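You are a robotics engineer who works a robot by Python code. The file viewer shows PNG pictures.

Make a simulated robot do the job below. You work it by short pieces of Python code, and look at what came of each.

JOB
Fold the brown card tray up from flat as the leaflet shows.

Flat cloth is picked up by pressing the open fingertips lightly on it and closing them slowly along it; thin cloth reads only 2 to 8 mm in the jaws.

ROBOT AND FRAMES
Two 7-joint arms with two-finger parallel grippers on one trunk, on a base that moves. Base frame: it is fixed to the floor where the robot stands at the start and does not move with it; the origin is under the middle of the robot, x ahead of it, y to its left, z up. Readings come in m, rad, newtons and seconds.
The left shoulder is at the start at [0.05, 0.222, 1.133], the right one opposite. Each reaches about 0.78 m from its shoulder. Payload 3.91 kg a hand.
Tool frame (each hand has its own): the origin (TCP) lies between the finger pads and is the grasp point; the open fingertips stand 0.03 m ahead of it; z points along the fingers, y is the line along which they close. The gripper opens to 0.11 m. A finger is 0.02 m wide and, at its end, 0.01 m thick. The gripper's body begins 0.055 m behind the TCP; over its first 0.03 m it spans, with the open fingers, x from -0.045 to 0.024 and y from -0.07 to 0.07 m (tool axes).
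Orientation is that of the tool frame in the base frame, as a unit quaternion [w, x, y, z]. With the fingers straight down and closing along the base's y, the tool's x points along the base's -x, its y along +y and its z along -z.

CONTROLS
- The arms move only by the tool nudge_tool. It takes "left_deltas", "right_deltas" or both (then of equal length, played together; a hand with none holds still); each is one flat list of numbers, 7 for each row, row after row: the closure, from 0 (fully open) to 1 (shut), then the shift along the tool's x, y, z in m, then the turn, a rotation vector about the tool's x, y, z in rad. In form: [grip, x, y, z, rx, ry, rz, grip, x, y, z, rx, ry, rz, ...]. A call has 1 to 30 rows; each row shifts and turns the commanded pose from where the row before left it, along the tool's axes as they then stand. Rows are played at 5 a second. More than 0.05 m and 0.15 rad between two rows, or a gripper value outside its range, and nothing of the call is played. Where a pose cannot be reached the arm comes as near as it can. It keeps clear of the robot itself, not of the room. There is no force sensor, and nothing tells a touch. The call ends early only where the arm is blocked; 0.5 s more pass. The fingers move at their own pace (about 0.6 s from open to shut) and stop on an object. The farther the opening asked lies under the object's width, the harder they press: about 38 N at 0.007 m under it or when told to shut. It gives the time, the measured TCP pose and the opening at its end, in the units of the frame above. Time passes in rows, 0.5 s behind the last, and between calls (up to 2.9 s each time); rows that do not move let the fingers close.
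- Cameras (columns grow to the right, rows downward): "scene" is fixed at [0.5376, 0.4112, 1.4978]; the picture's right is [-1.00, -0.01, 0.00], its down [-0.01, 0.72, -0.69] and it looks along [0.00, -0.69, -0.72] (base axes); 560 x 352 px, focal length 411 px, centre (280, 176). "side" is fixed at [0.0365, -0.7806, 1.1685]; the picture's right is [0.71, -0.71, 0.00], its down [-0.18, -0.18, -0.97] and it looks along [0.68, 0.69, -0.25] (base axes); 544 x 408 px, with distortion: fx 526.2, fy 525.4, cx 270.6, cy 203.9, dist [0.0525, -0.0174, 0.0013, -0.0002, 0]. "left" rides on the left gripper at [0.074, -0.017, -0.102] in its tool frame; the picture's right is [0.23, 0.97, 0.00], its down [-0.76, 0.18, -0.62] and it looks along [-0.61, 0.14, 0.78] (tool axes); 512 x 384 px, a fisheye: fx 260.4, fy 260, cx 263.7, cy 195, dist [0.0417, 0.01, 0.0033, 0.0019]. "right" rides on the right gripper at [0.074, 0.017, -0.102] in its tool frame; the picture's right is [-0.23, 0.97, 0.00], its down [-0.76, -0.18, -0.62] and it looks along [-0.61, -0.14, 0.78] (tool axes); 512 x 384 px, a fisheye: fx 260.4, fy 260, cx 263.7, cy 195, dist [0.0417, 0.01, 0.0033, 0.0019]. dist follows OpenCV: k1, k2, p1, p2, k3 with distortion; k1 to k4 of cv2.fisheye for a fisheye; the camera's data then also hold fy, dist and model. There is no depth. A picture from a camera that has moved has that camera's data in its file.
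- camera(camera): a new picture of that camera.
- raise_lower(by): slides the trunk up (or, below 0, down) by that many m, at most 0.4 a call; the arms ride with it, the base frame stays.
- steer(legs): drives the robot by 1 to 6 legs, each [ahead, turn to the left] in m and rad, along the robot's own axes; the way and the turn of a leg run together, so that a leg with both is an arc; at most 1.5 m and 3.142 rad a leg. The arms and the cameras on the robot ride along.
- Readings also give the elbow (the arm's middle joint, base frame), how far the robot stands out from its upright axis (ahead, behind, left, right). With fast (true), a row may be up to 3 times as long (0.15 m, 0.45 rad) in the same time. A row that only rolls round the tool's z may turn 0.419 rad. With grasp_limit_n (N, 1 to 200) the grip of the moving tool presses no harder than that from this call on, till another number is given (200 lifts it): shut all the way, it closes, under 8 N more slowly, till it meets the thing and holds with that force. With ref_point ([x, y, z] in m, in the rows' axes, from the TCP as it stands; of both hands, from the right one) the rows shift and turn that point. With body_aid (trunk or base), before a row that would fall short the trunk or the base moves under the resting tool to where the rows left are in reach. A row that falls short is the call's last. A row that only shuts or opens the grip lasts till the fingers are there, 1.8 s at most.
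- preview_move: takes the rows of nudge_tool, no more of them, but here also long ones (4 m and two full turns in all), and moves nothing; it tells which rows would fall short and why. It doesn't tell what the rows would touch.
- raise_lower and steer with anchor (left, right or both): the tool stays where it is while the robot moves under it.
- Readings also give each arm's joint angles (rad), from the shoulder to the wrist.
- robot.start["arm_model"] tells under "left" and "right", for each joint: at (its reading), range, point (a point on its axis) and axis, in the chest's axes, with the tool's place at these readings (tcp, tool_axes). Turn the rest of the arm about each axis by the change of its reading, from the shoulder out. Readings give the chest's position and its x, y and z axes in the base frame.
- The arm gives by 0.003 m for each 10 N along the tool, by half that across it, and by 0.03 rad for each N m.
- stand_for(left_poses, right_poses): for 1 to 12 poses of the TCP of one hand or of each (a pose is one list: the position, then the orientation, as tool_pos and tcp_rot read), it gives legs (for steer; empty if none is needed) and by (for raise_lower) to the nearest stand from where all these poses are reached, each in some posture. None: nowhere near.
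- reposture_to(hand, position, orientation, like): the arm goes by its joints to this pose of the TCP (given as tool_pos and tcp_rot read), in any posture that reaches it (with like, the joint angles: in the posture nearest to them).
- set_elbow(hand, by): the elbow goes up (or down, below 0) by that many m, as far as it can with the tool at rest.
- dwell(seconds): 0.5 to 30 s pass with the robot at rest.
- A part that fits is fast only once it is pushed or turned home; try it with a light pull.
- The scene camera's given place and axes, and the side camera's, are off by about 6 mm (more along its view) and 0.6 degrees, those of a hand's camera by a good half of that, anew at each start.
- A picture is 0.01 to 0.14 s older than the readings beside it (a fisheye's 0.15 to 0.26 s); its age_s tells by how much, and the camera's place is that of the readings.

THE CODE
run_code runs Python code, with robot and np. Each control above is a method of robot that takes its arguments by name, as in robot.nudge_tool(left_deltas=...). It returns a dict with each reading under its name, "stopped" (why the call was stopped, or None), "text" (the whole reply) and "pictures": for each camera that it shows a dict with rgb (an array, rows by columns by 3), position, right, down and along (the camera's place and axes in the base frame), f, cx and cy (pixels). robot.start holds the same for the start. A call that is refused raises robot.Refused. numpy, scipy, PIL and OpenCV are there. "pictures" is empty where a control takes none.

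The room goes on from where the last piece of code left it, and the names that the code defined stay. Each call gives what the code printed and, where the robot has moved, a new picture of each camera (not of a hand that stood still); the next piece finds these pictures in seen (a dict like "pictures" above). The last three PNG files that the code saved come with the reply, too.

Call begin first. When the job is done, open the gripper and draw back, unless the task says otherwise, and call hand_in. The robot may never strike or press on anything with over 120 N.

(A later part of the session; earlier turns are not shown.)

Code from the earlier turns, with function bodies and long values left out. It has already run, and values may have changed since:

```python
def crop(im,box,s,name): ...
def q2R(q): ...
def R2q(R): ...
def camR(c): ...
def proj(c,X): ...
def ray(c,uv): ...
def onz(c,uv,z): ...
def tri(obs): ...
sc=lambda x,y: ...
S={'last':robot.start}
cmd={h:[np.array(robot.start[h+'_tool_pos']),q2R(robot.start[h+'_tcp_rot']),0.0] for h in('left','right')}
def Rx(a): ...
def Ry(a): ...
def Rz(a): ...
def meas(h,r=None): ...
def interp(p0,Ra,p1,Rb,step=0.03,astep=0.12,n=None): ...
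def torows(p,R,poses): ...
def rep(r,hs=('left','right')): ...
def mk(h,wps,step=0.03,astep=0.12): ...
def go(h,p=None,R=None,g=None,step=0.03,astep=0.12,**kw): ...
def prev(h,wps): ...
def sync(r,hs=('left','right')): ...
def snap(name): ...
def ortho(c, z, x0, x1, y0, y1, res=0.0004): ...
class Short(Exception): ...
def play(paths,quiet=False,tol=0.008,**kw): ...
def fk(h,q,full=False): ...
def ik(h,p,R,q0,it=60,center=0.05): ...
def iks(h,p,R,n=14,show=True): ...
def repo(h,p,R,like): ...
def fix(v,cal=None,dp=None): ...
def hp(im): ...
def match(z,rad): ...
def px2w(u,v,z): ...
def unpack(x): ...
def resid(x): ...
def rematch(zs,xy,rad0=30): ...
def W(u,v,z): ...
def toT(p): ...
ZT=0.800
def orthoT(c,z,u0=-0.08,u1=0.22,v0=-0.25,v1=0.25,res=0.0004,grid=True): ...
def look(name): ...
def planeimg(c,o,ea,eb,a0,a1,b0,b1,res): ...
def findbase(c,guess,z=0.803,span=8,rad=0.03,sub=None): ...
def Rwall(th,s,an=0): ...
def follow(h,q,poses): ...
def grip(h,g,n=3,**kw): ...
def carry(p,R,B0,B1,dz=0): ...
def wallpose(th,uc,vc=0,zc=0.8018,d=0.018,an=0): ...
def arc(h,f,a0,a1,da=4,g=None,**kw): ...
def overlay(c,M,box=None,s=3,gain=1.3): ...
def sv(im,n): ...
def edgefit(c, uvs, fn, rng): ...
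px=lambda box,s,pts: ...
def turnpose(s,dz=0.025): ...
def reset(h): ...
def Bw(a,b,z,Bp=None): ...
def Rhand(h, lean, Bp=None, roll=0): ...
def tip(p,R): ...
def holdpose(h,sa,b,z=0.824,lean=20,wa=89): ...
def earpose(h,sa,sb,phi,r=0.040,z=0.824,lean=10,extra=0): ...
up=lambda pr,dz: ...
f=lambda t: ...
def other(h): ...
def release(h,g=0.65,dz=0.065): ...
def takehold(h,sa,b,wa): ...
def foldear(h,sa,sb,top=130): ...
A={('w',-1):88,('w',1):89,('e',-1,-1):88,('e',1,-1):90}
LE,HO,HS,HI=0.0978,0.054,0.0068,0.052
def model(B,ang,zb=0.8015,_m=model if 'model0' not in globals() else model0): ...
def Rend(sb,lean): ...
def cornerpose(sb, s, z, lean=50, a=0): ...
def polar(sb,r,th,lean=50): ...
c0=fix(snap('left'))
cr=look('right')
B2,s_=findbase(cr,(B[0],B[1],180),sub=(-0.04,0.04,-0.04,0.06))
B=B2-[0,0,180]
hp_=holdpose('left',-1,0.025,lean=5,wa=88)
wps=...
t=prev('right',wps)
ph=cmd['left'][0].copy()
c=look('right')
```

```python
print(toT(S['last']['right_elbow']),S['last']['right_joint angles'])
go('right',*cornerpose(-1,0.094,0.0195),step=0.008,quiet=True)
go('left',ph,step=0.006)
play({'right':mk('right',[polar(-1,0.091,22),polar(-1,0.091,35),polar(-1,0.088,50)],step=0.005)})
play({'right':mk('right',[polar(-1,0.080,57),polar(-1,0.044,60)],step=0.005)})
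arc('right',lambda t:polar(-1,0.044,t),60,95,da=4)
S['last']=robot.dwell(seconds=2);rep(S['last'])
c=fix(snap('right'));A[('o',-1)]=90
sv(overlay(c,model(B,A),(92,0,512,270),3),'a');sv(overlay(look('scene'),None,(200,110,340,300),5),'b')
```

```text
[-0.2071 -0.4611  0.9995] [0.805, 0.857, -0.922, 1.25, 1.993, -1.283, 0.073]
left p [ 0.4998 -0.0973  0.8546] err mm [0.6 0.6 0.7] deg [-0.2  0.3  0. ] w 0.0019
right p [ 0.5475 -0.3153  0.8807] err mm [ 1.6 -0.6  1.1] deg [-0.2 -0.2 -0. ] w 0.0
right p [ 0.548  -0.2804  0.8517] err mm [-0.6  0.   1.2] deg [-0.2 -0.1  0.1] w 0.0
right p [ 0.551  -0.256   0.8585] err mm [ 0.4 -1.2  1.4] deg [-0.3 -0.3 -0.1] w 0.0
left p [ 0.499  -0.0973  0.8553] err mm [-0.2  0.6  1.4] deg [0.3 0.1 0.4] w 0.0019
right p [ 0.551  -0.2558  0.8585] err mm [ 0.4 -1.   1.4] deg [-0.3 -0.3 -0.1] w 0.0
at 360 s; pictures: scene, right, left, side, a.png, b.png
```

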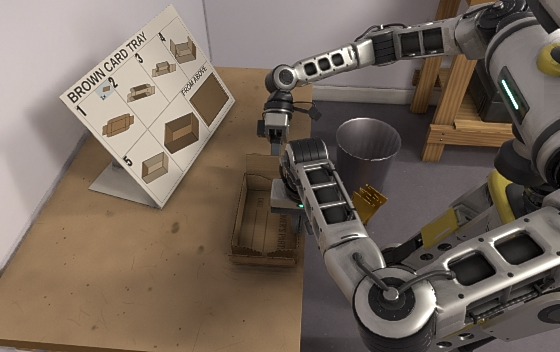

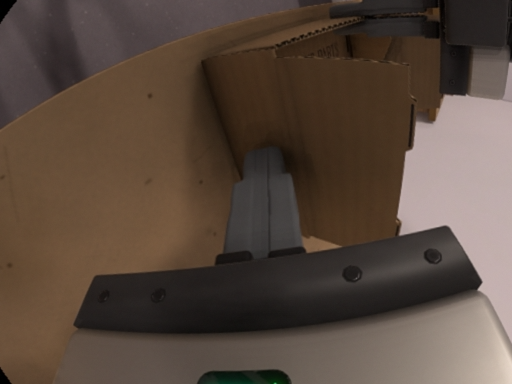

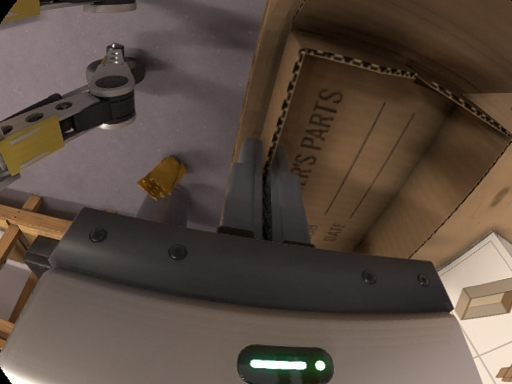

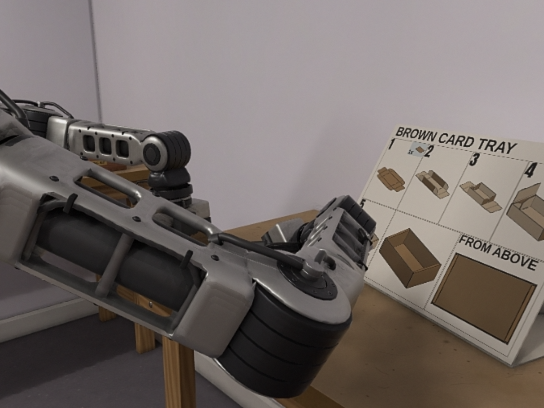

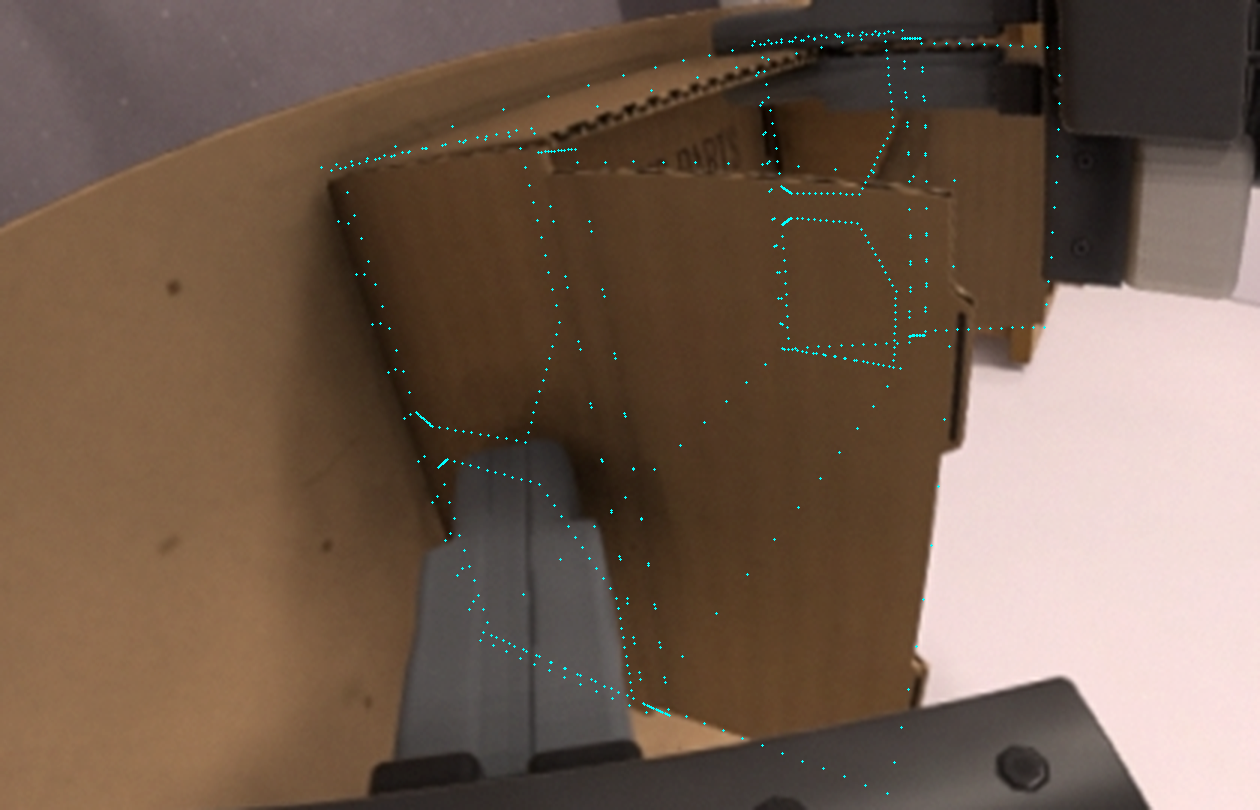

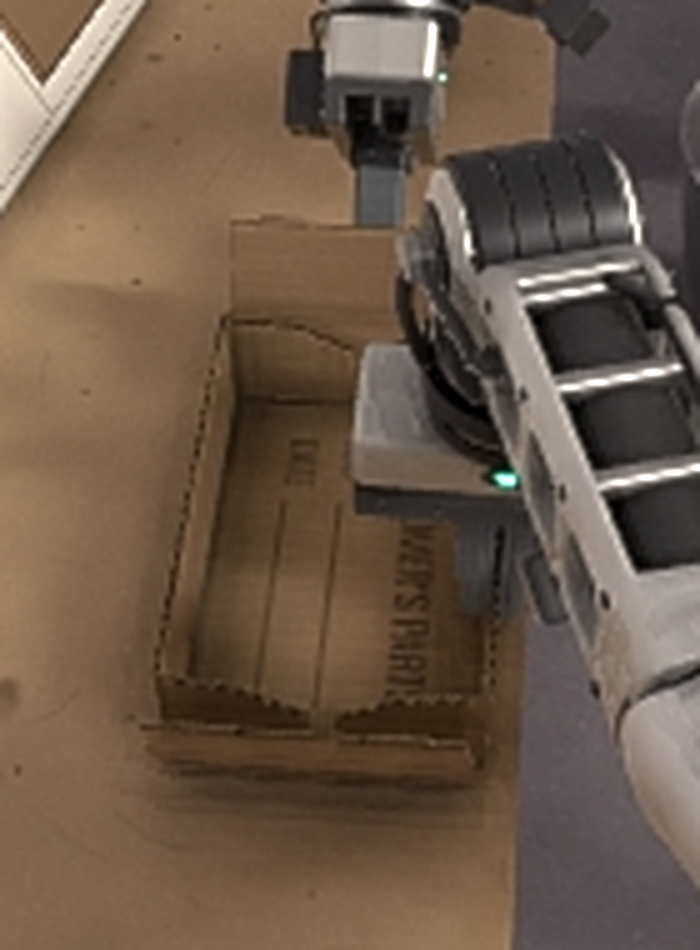

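```python
arc('right',lambda t:polar(-1,0.044,t),95,50,da=6,quiet=True)
play({'right':mk('right',[cornerpose(-1,0.06,0.025,55),cornerpose(-1,0.11,0.04,50)],step=0.012)},quiet=True)
grip('left',0.8,3,quiet=True)
go('left',*holdpose('left',-1,0.066,lean=5,wa=88),step=0.01,quiet=True);grip('left',1.0,5)
def jaw(sb,so,zo,lean,w,a=0):
    # outer finger's pad corner at (so,zo); opening w
    R=Rend(sb,lean);c=Bw(a,sb*(LE+so),ZT+zo)-sb*R[:,1]*w/2
    return (c-0.03*R[:,2],R,float(np.clip(1-w/0.11,0,1)))
go('right',*jaw(-1,0.105,0.038,50,0.05),step=0.012)
c=look('right');A[('o',-1)]=62;A[('i',-1)]=4
sv(overlay(c,model(B,A),(92,0,512,270),3),'a')
key=[(0.002,0.038,50,0.05),(0.002,0.038,38,0.05),(0.002,0.035,26,0.05),(0.002,0.026,18,0.046),(0.002,0.020,12,0.039),(0.002,0.0165,5,0.024),(0.002,0.015,0,0.01)]
print(prev('right',[jaw(-1,*k)[:2] for k in key]))
```

```text
left p [ 0.503  -0.0577  0.8544] err mm [ 0.5 -0.7  0.5] deg [ 0.1  0.2 -0. ] w 0.0023
right p [ 0.5444 -0.3397  0.8767] err mm [ 0.4 -0.3  0.3] deg [-0.   0.  -0.2] w 0.0496
every row is in reach
at 369 s; pictures: scene, right, left, side, a.png
```

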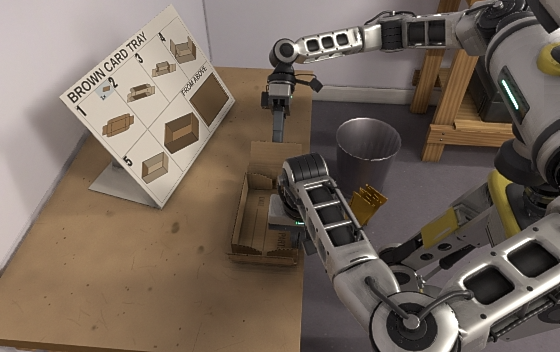

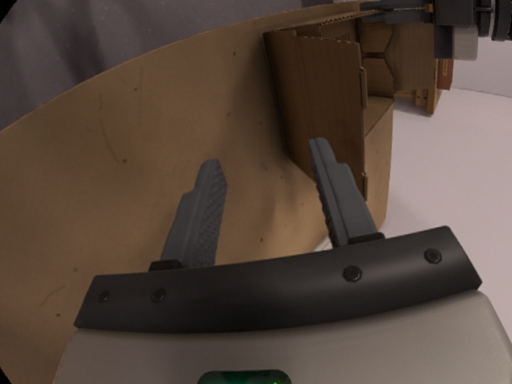

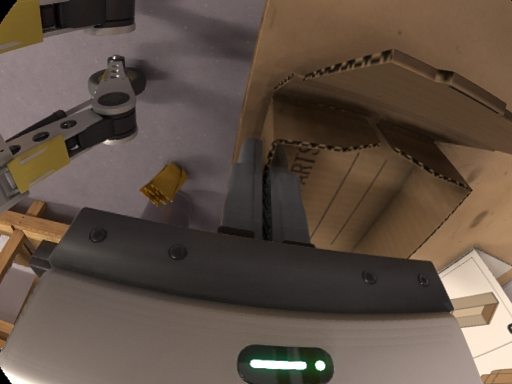

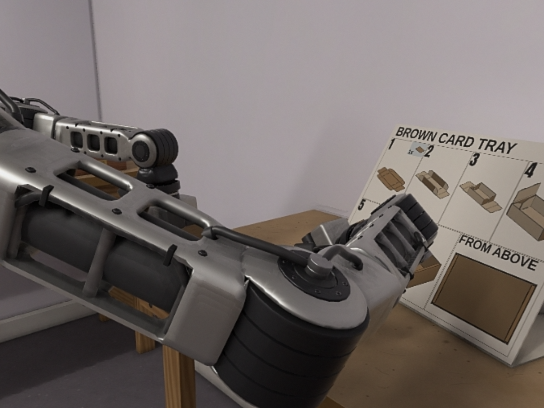

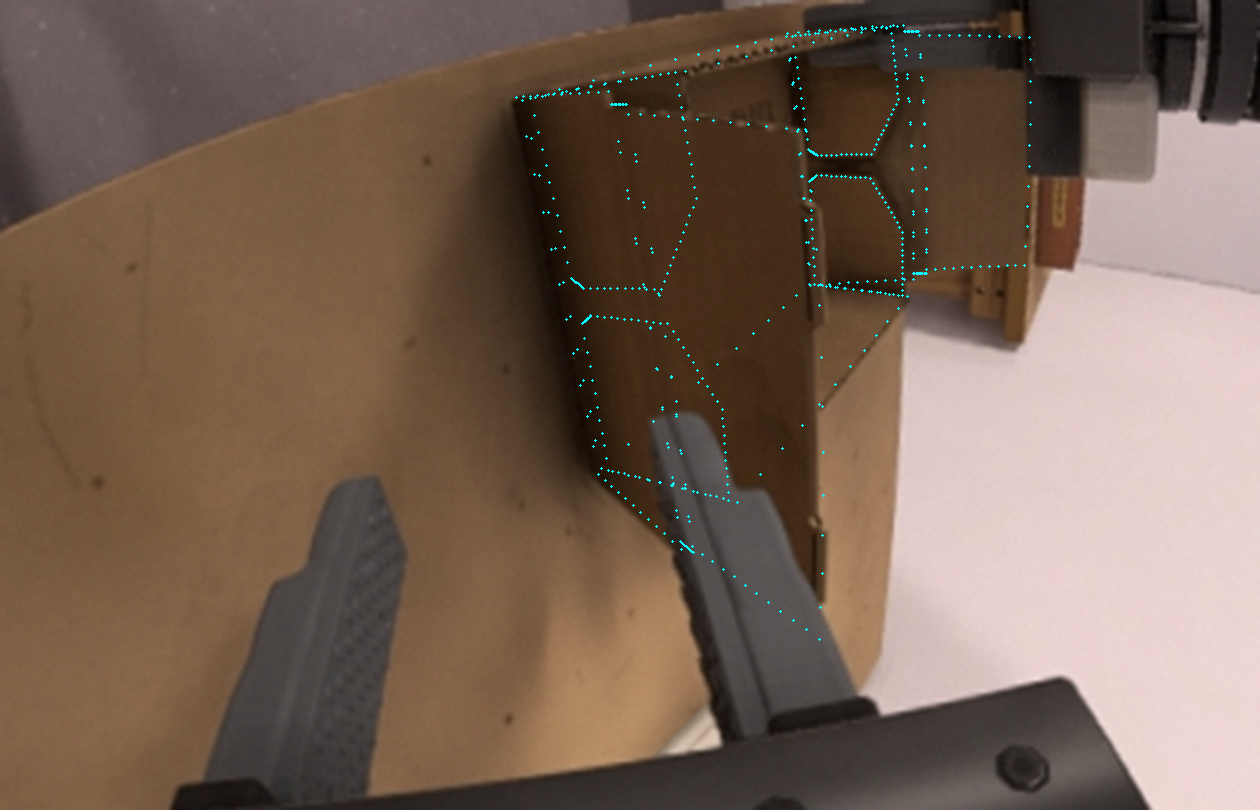

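```python
def jawpath(h,sb,keys,k0,step=0.005):
    out=[];k0=np.array(k0,float)
    for k in keys:
        k=np.array(k,float);d=k-k0;n=int(max(1,np.ceil(np.hypot(d[0],d[1])/step),np.ceil(abs(d[2])/3)))
        out+=[jaw(sb,*(k0+d*(i+1)/n)) for i in range(n)];k0=k
    return out
play({'right':jawpath('right',-1,[(0.083,0.039,50,0.05),(0.045,0.047,50,0.05),(0.02,0.045,50,0.05),(0.002,0.038,50,0.05)],(0.105,0.038,50,0.05))})
c=look('right');A.update({('o',-1):90,('s',-1):28,('i',-1):25})
sv(overlay(c,model(B,A),(92,0,512,270),3),'a');sv(overlay(look('scene'),None,(200,110,340,300),5),'b')
```

```text
right p [ 0.552  -0.2382  0.8783] err mm [-0.  -1.5  1.9] deg [ 0.1  0.1 -0.1] w 0.0499
at 375 s; pictures: scene, right, side, a.png, b.png
```

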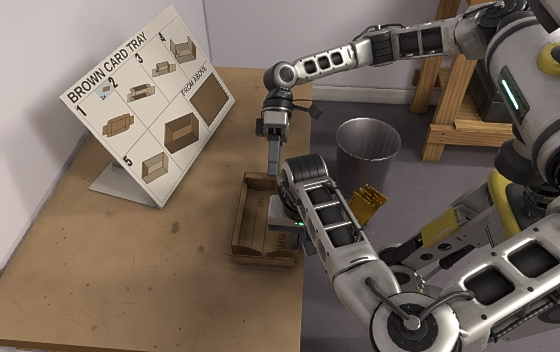

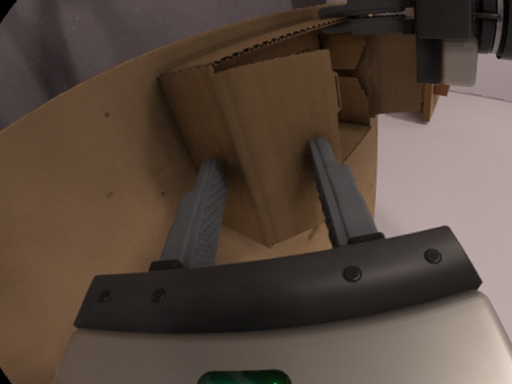

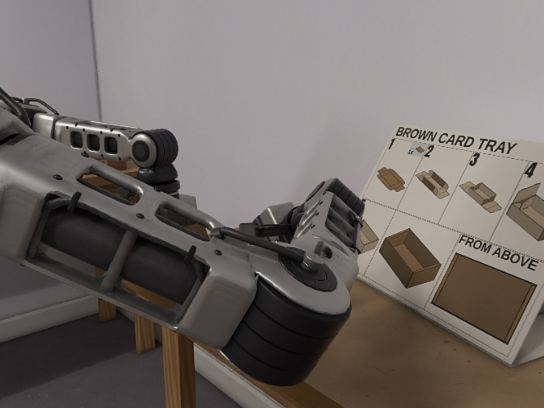

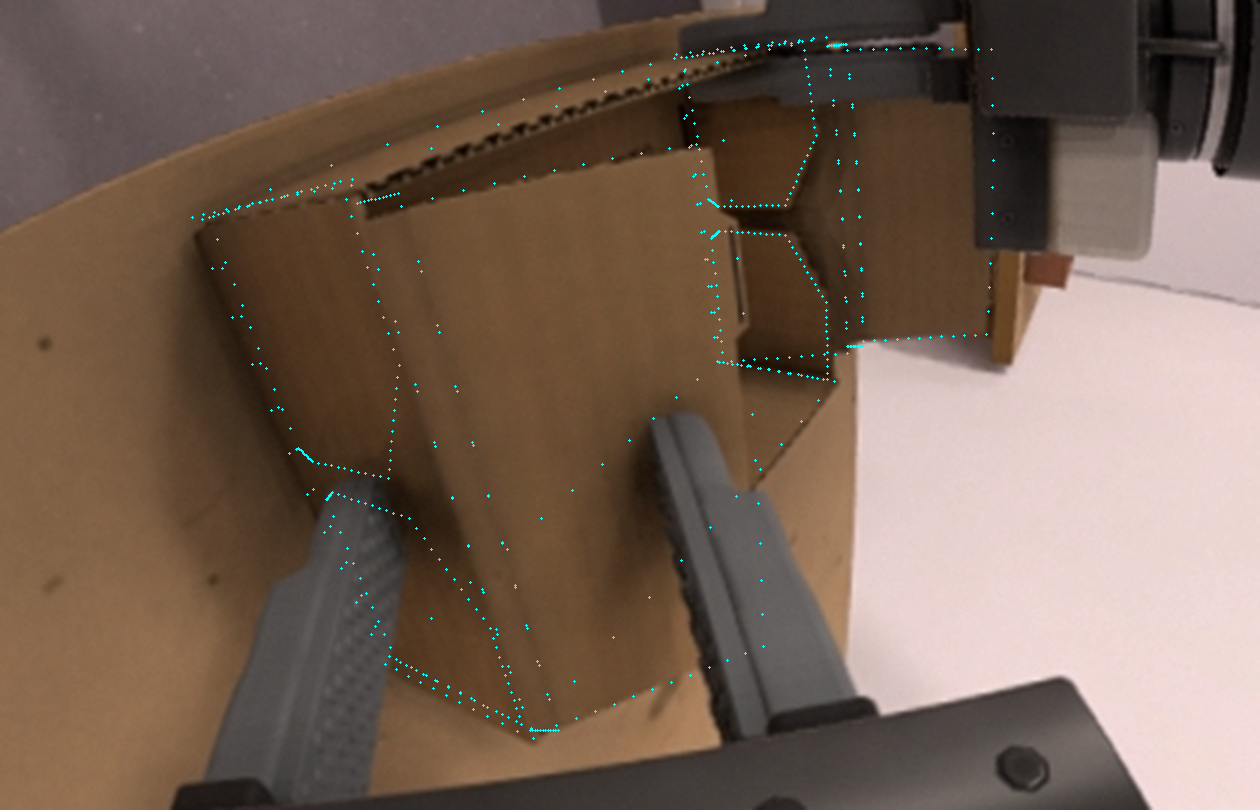

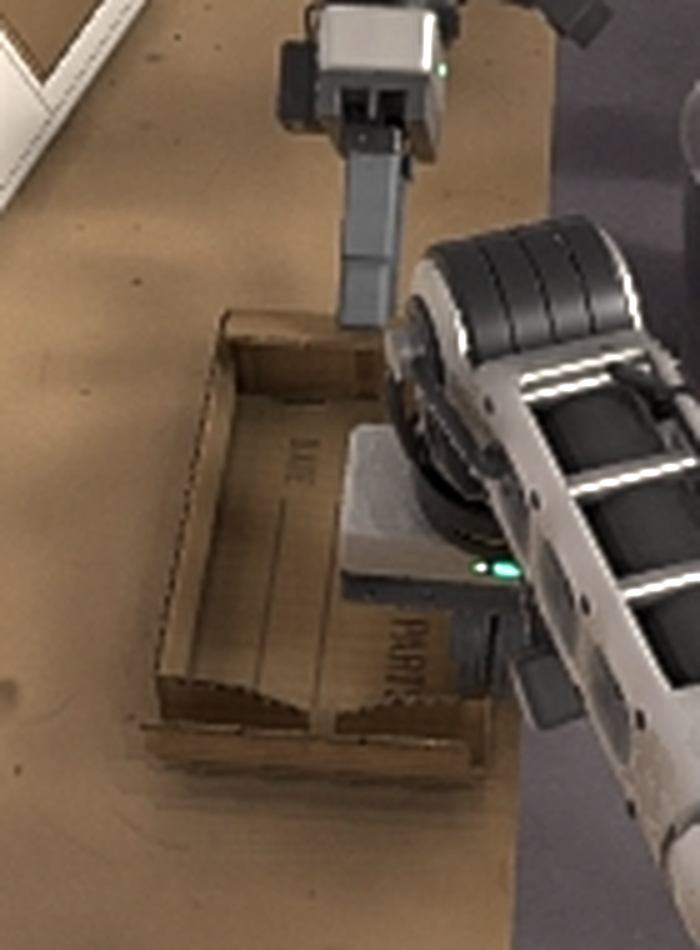

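```python
play({'right':jawpath('right',-1,[(0.0005,0.038,38,0.05),(0.0005,0.034,26,0.05),(0.0005,0.030,22,0.05)],(0.002,0.038,50,0.05))})
c=look('right');A.update({('o',-1):90,('s',-1):52,('i',-1):48})
sv(overlay(c,model(B,A),(92,0,512,270),3),'a');sv(overlay(look('scene'),None,(200,110,340,300),5),'b');sv(overlay(c,None,(150,0,420,200),4.5),'c')
```

```text
right p [ 0.5539 -0.2167  0.8694] err mm [ 0.3 -0.2  2.2] deg [ 0.  -0.2  0. ] w 0.0503
at 378 s; pictures: scene, right, side, a.png, b.png, c.png
```

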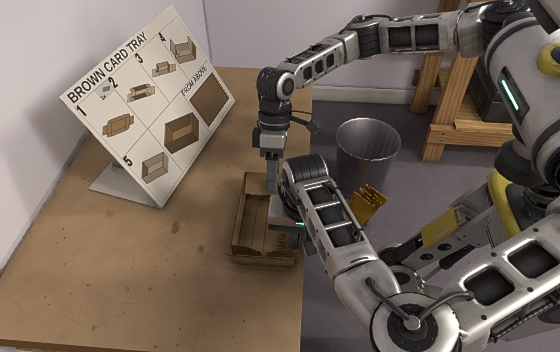

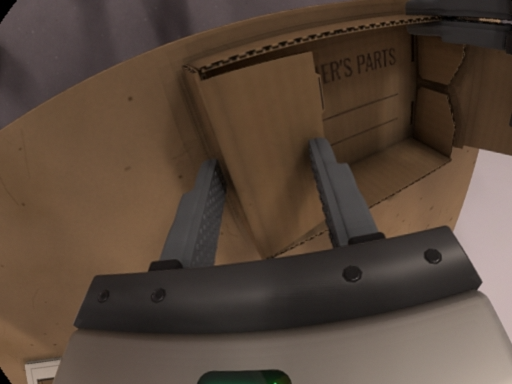

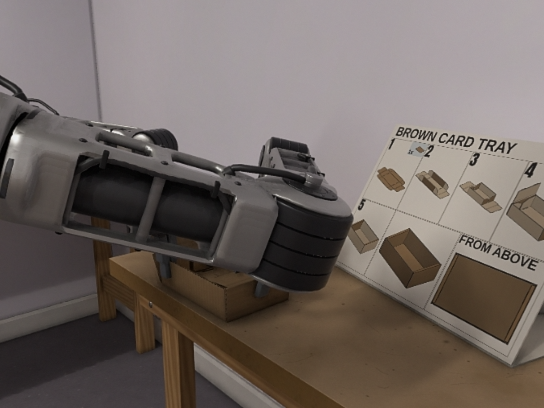

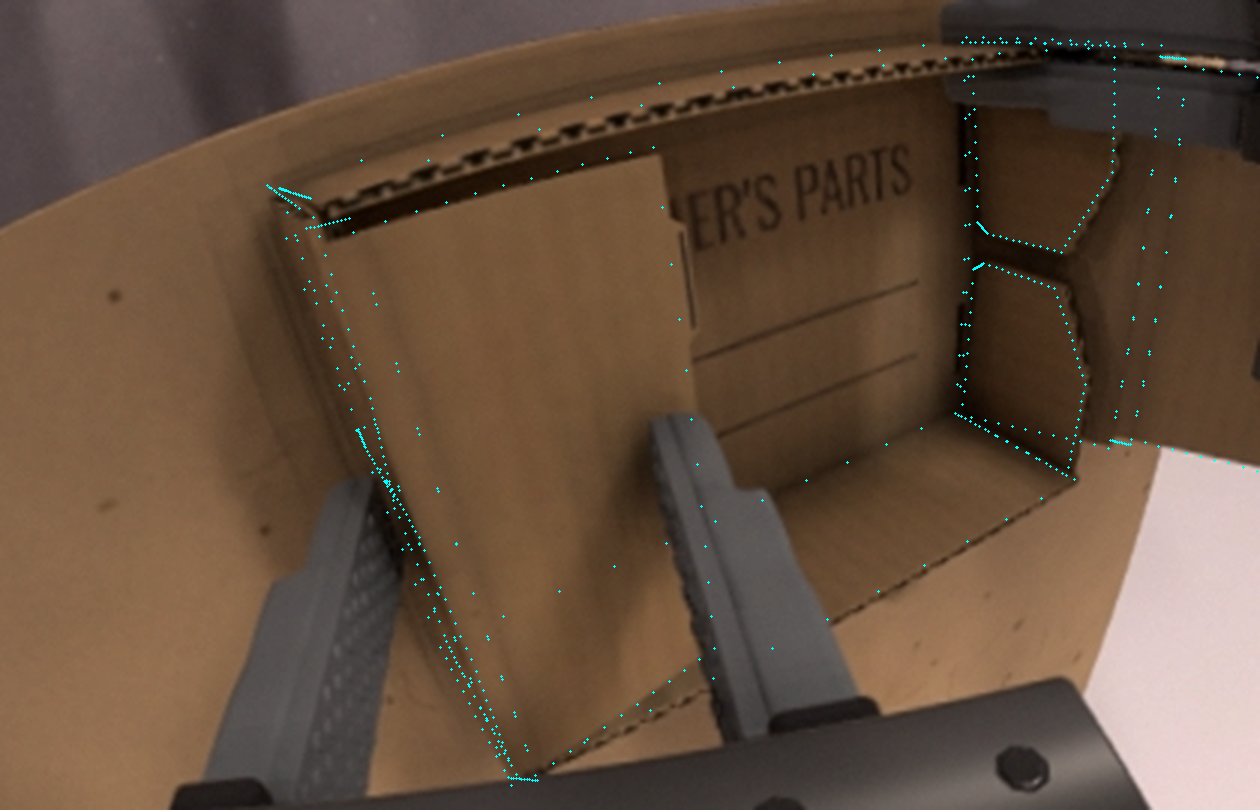

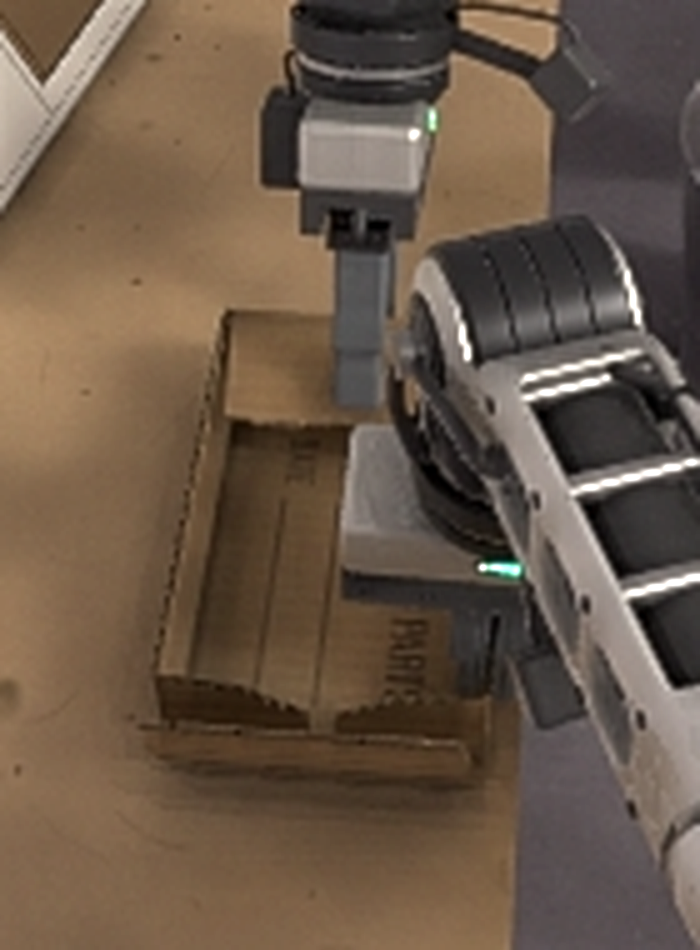

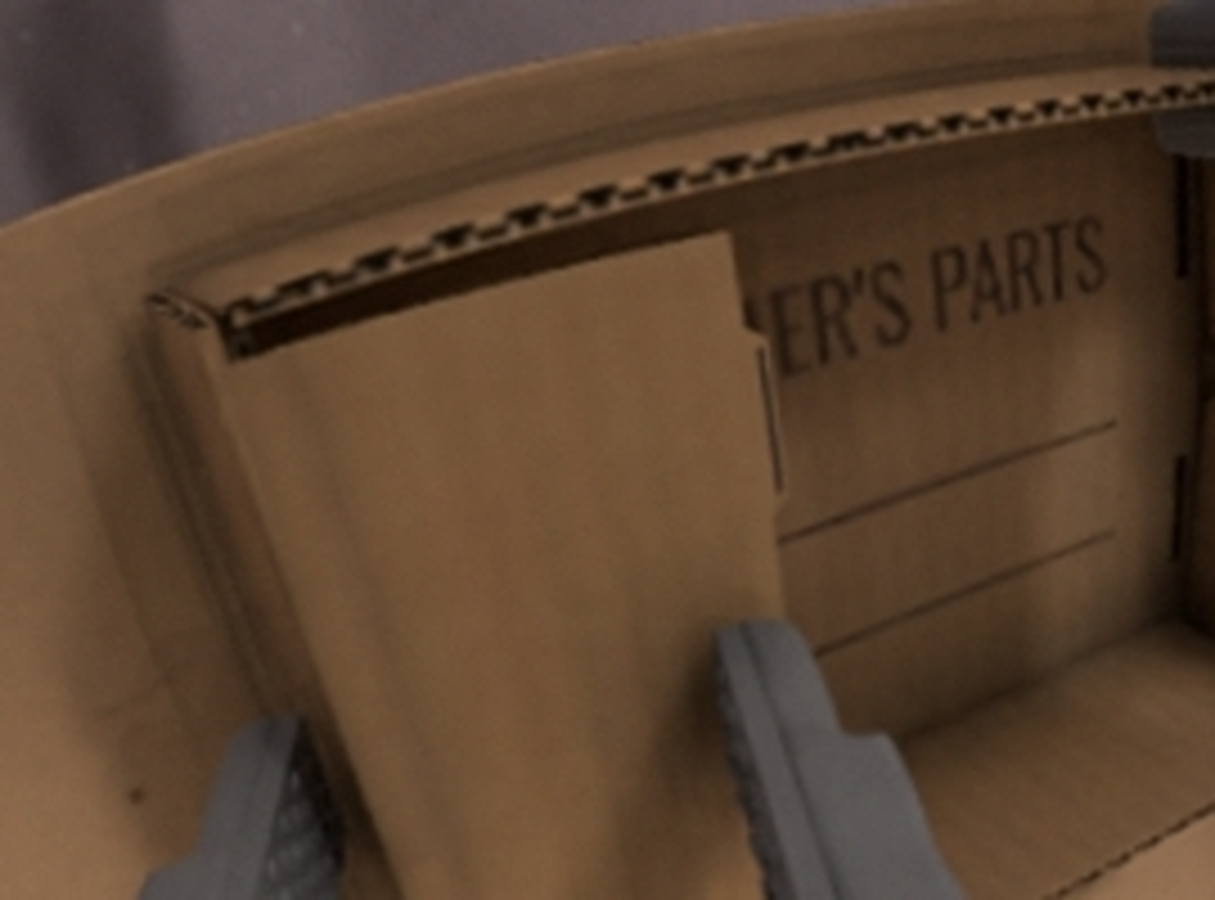

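```python
def rollkey(psi,r=0.039,so=0.0005):
    p=np.radians(psi);t1=np.radians((psi-90)/2+2)
    H=np.array([-HS*np.sin(t1),0.0555+HS*np.cos(t1)])
    Pi=H+r*np.array([np.cos(p),np.sin(p)])+0.0015*np.array([np.sin(p),-np.cos(p)])
    zo=np.interp(psi,[190,225,250,270],[0.030,0.021,0.017,0.015]);d=np.array([so,zo])-Pi
    return (so,zo,np.degrees(np.arctan2(-d[1],d[0])),np.hypot(*d))
PS=np.arange(190,270.1,0.25);KS=np.array([rollkey(p) for p in PS])
def keyw(w): i=np.argmin(np.abs(KS[:,3]-w));k=KS[i].copy();k[3]=w;return k,PS[i]
for w in np.arange(0.046,0.009,-0.004): print(keyw(w))
```

```text
(array([ 0.0005,  0.0262, 22.7647,  0.046 ]), np.float64(204.75))
(array([ 0.0005,  0.0237, 19.3354,  0.042 ]), np.float64(214.5))
(array([ 0.0005,  0.0215, 16.7935,  0.038 ]), np.float64(223.0))
(array([ 0.0005,  0.0201, 14.1649,  0.034 ]), np.float64(230.5))
(array([ 0.0005,  0.019 , 11.733 ,  0.03  ]), np.float64(237.5))
(array([0.0005, 0.018 , 9.8365, 0.026 ]), np.float64(244.0))
(array([0.0005, 0.017 , 8.489 , 0.022 ]), np.float64(250.25))
(array([0.0005, 0.0163, 6.8431, 0.018 ]), np.float64(256.5))
(array([0.0005, 0.0158, 6.1177, 0.014 ]), np.float64(262.5))
(array([0.0005, 0.0152, 7.1638, 0.01  ]), np.float64(268.25))
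at 378 s; pictures: none, as the robot has not moved
```

```python
rows=[]
for w in np.arange(0.046,0.0215,-0.004): rows+=[jaw(-1,*keyw(w)[0])]*2
play({'right':rows})
c=look('right');A.update({('o',-1):90,('s',-1):82,('i',-1):78})
sv(overlay(c,model(B,A),(92,0,512,270),3),'a');sv(overlay(look('scene'),None,(220,140,320,240),9),'b');sv(overlay(c,None,(170,20,380,200),5.5,1.7),'c')
```

```text
right p [ 0.5537 -0.2205  0.8524] err mm [0.5 1.4 4.1] deg [-0.2 -0.5  0.1] w 0.0219
at 381 s; pictures: scene, right, side, a.png, b.png, c.png
```

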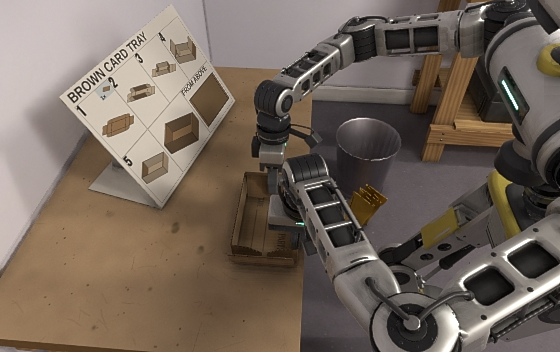

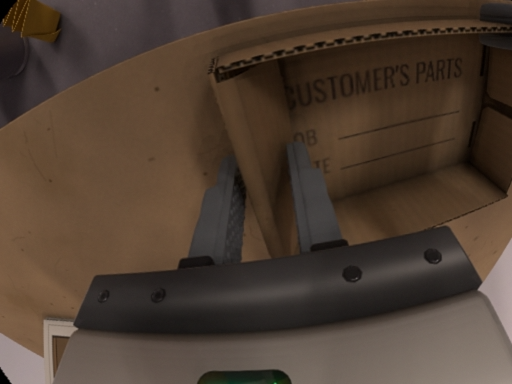

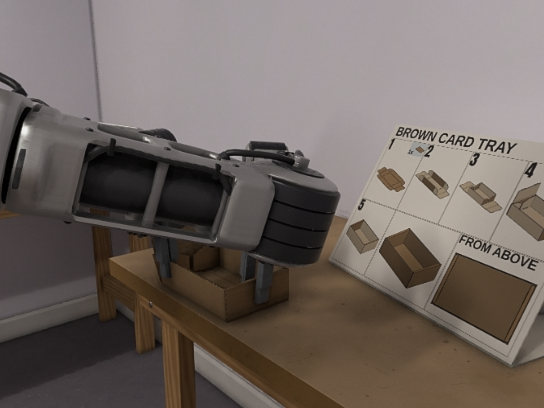

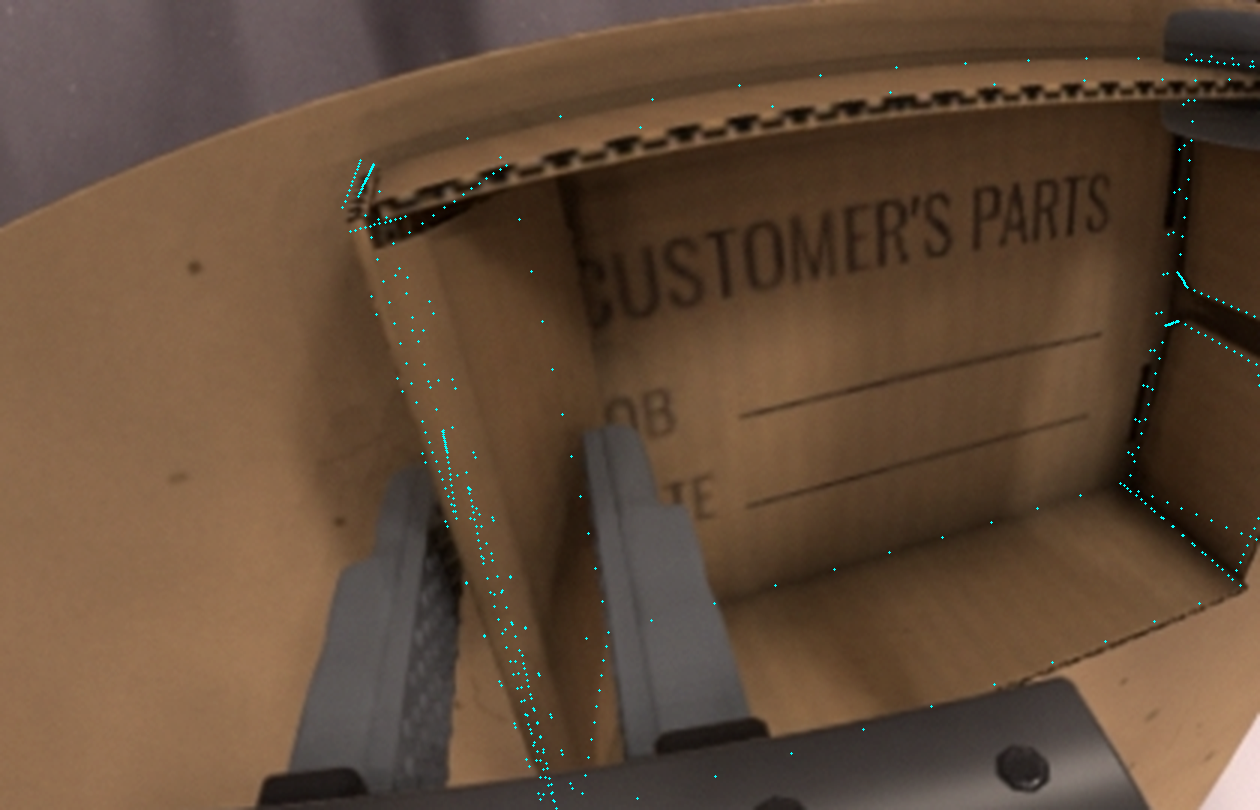

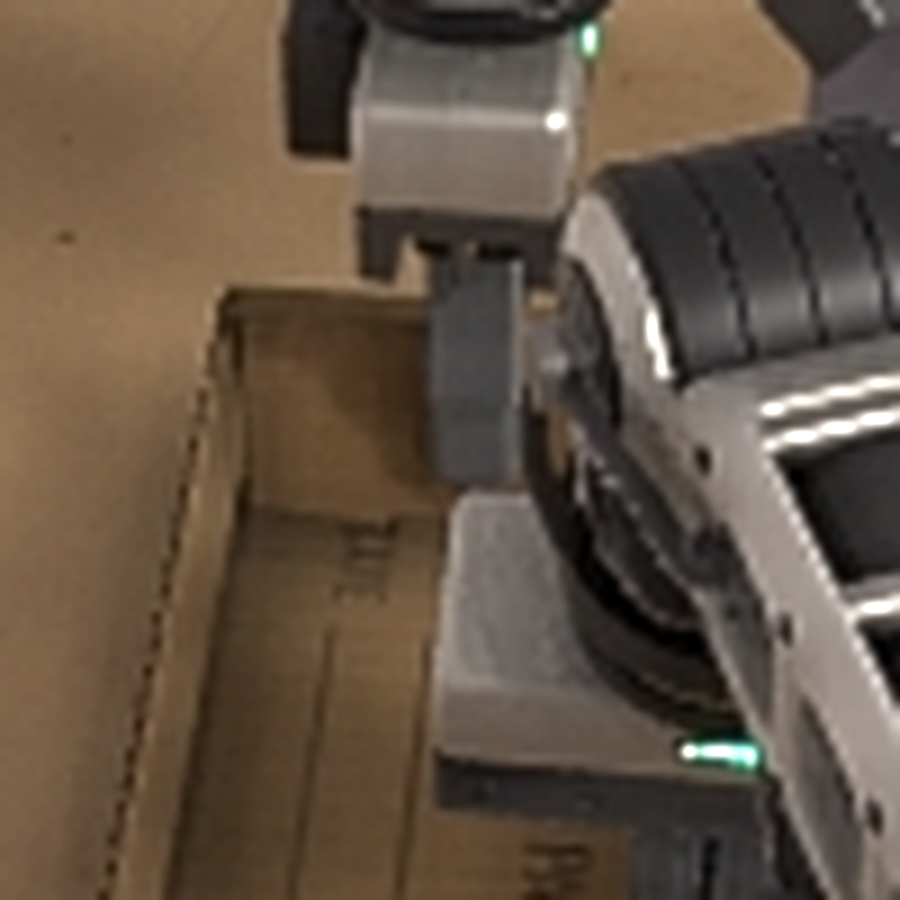

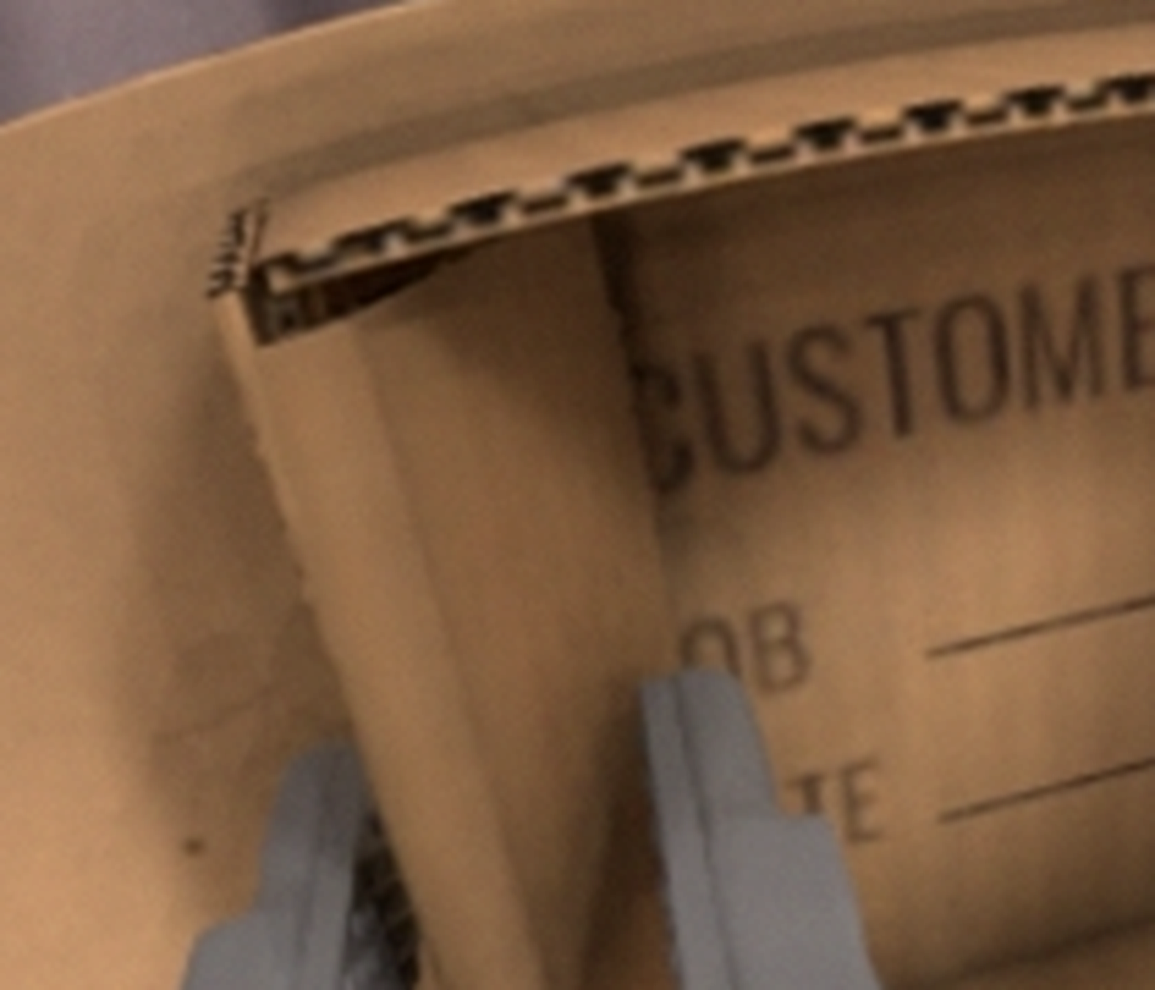

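```python
for k in [(0.0005,0.020,6,0.018),(0.001,0.020,3,0.014)]:
    play({'right':[jaw(-1,*k)]*3})
c=look('right');A.update({('o',-1):90,('s',-1):88,('i',-1):84})
sv(overlay(c,model(B,A),(170,20,380,200),5.5,1.7),'a');sv(overlay(look('scene'),None,(220,140,320,240),9),'b')
```

```text
right p [ 0.5541 -0.2228  0.8514] err mm [ 1.  -0.2  0.6] deg [0.1 0.2 0.3] w 0.0215
right p [ 0.5538 -0.2226  0.8534] err mm [0.7 0.9 3.1] deg [ 0.8 -0.   0.4] w 0.0198
at 383 s; pictures: scene, right, side, a.png, b.png
```

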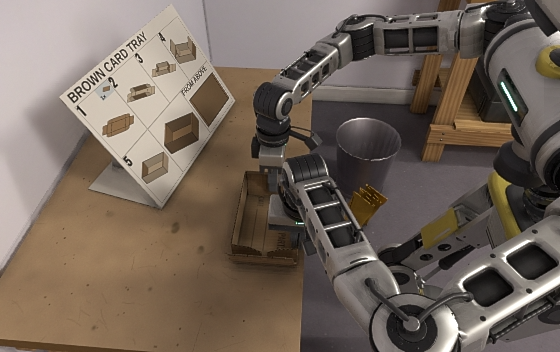

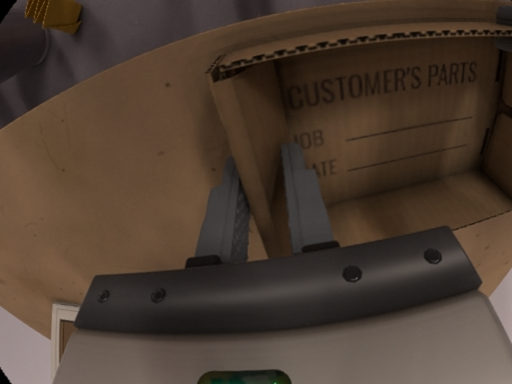

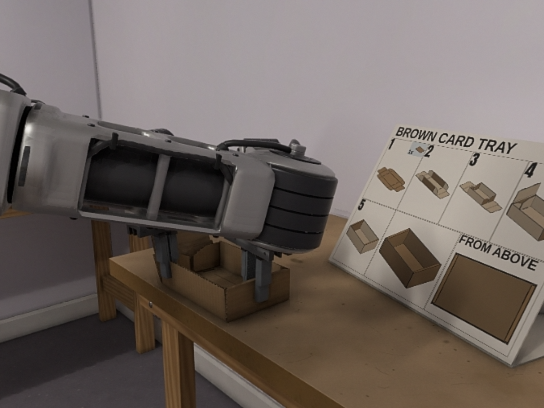

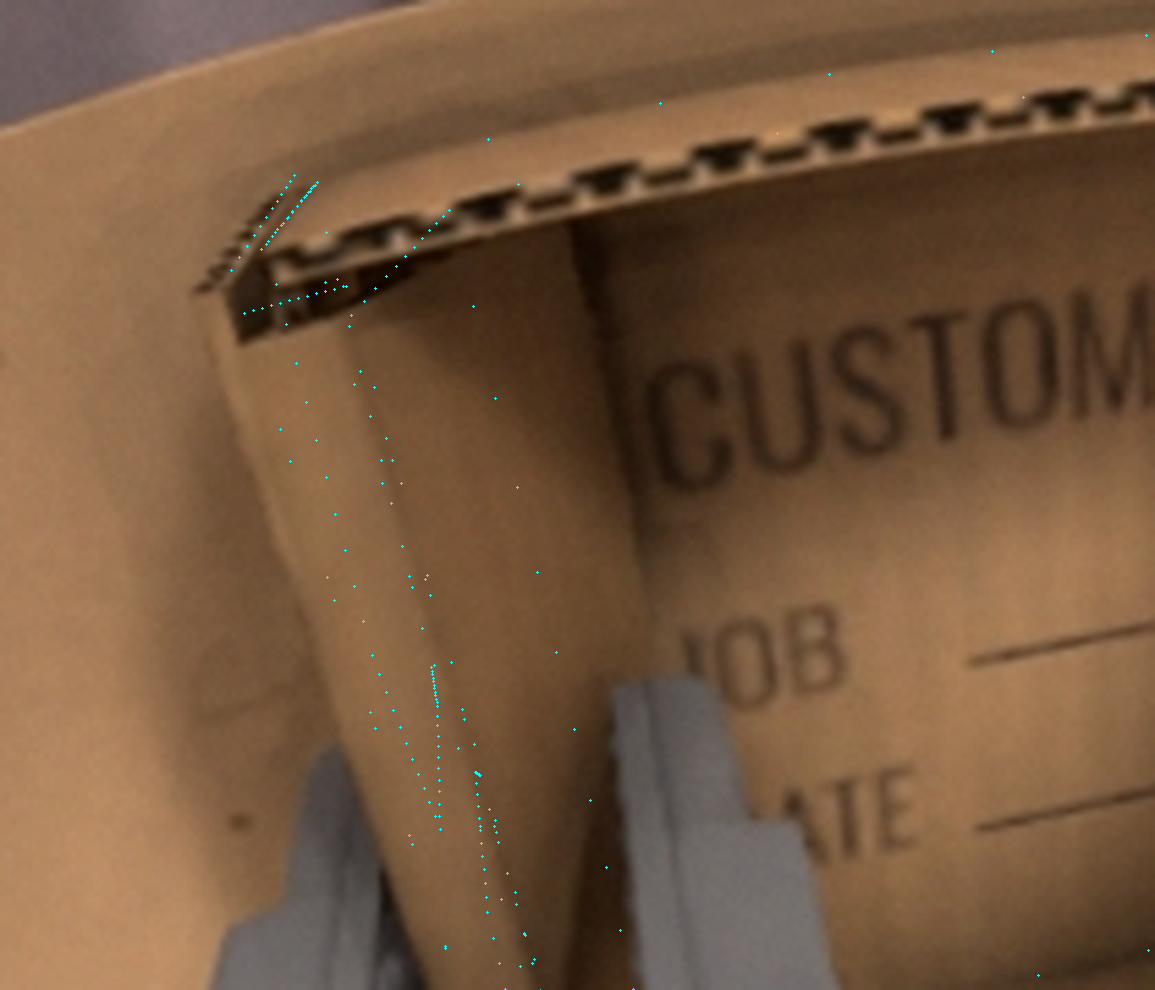

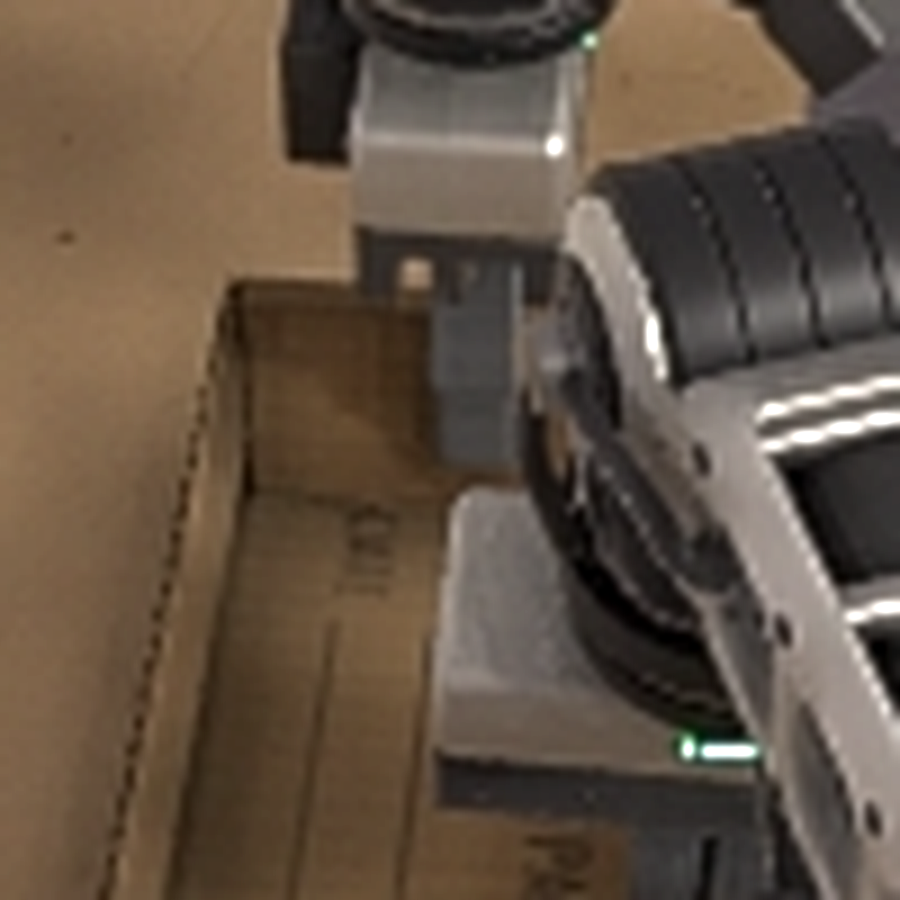

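```python
release('left',dz=0.075)
go('left',*tip(Bw(0.0,0.035,0.875),Rhand('left',22)),0.0)
c=look('left');rep(S['last'],['right'])
uv=proj(c,Bw(0,-0.085,0.82))[0];print(uv)
bx=(int(uv[0])-90,int(uv[1])-70,int(uv[0])+90,int(uv[1])+60)
sv(overlay(c,None,bx,7,1.7),'a');sv(overlay(look('scene'),None,(220,140,320,240),9,1.5),'b')
```

```text
left p [ 0.5635 -0.0843  0.9028] err mm [-0.5 -0.  -0. ] deg [-0.1 -0.1 -0. ] w 0.1098
right p [ 0.5538 -0.2231  0.8532] err mm [0.7 0.4 2.9] deg [ 0.7 -0.   0.3] w 0.0197
[242.6331 181.5385]
at 387 s; pictures: scene, left, side, a.png, b.png
```

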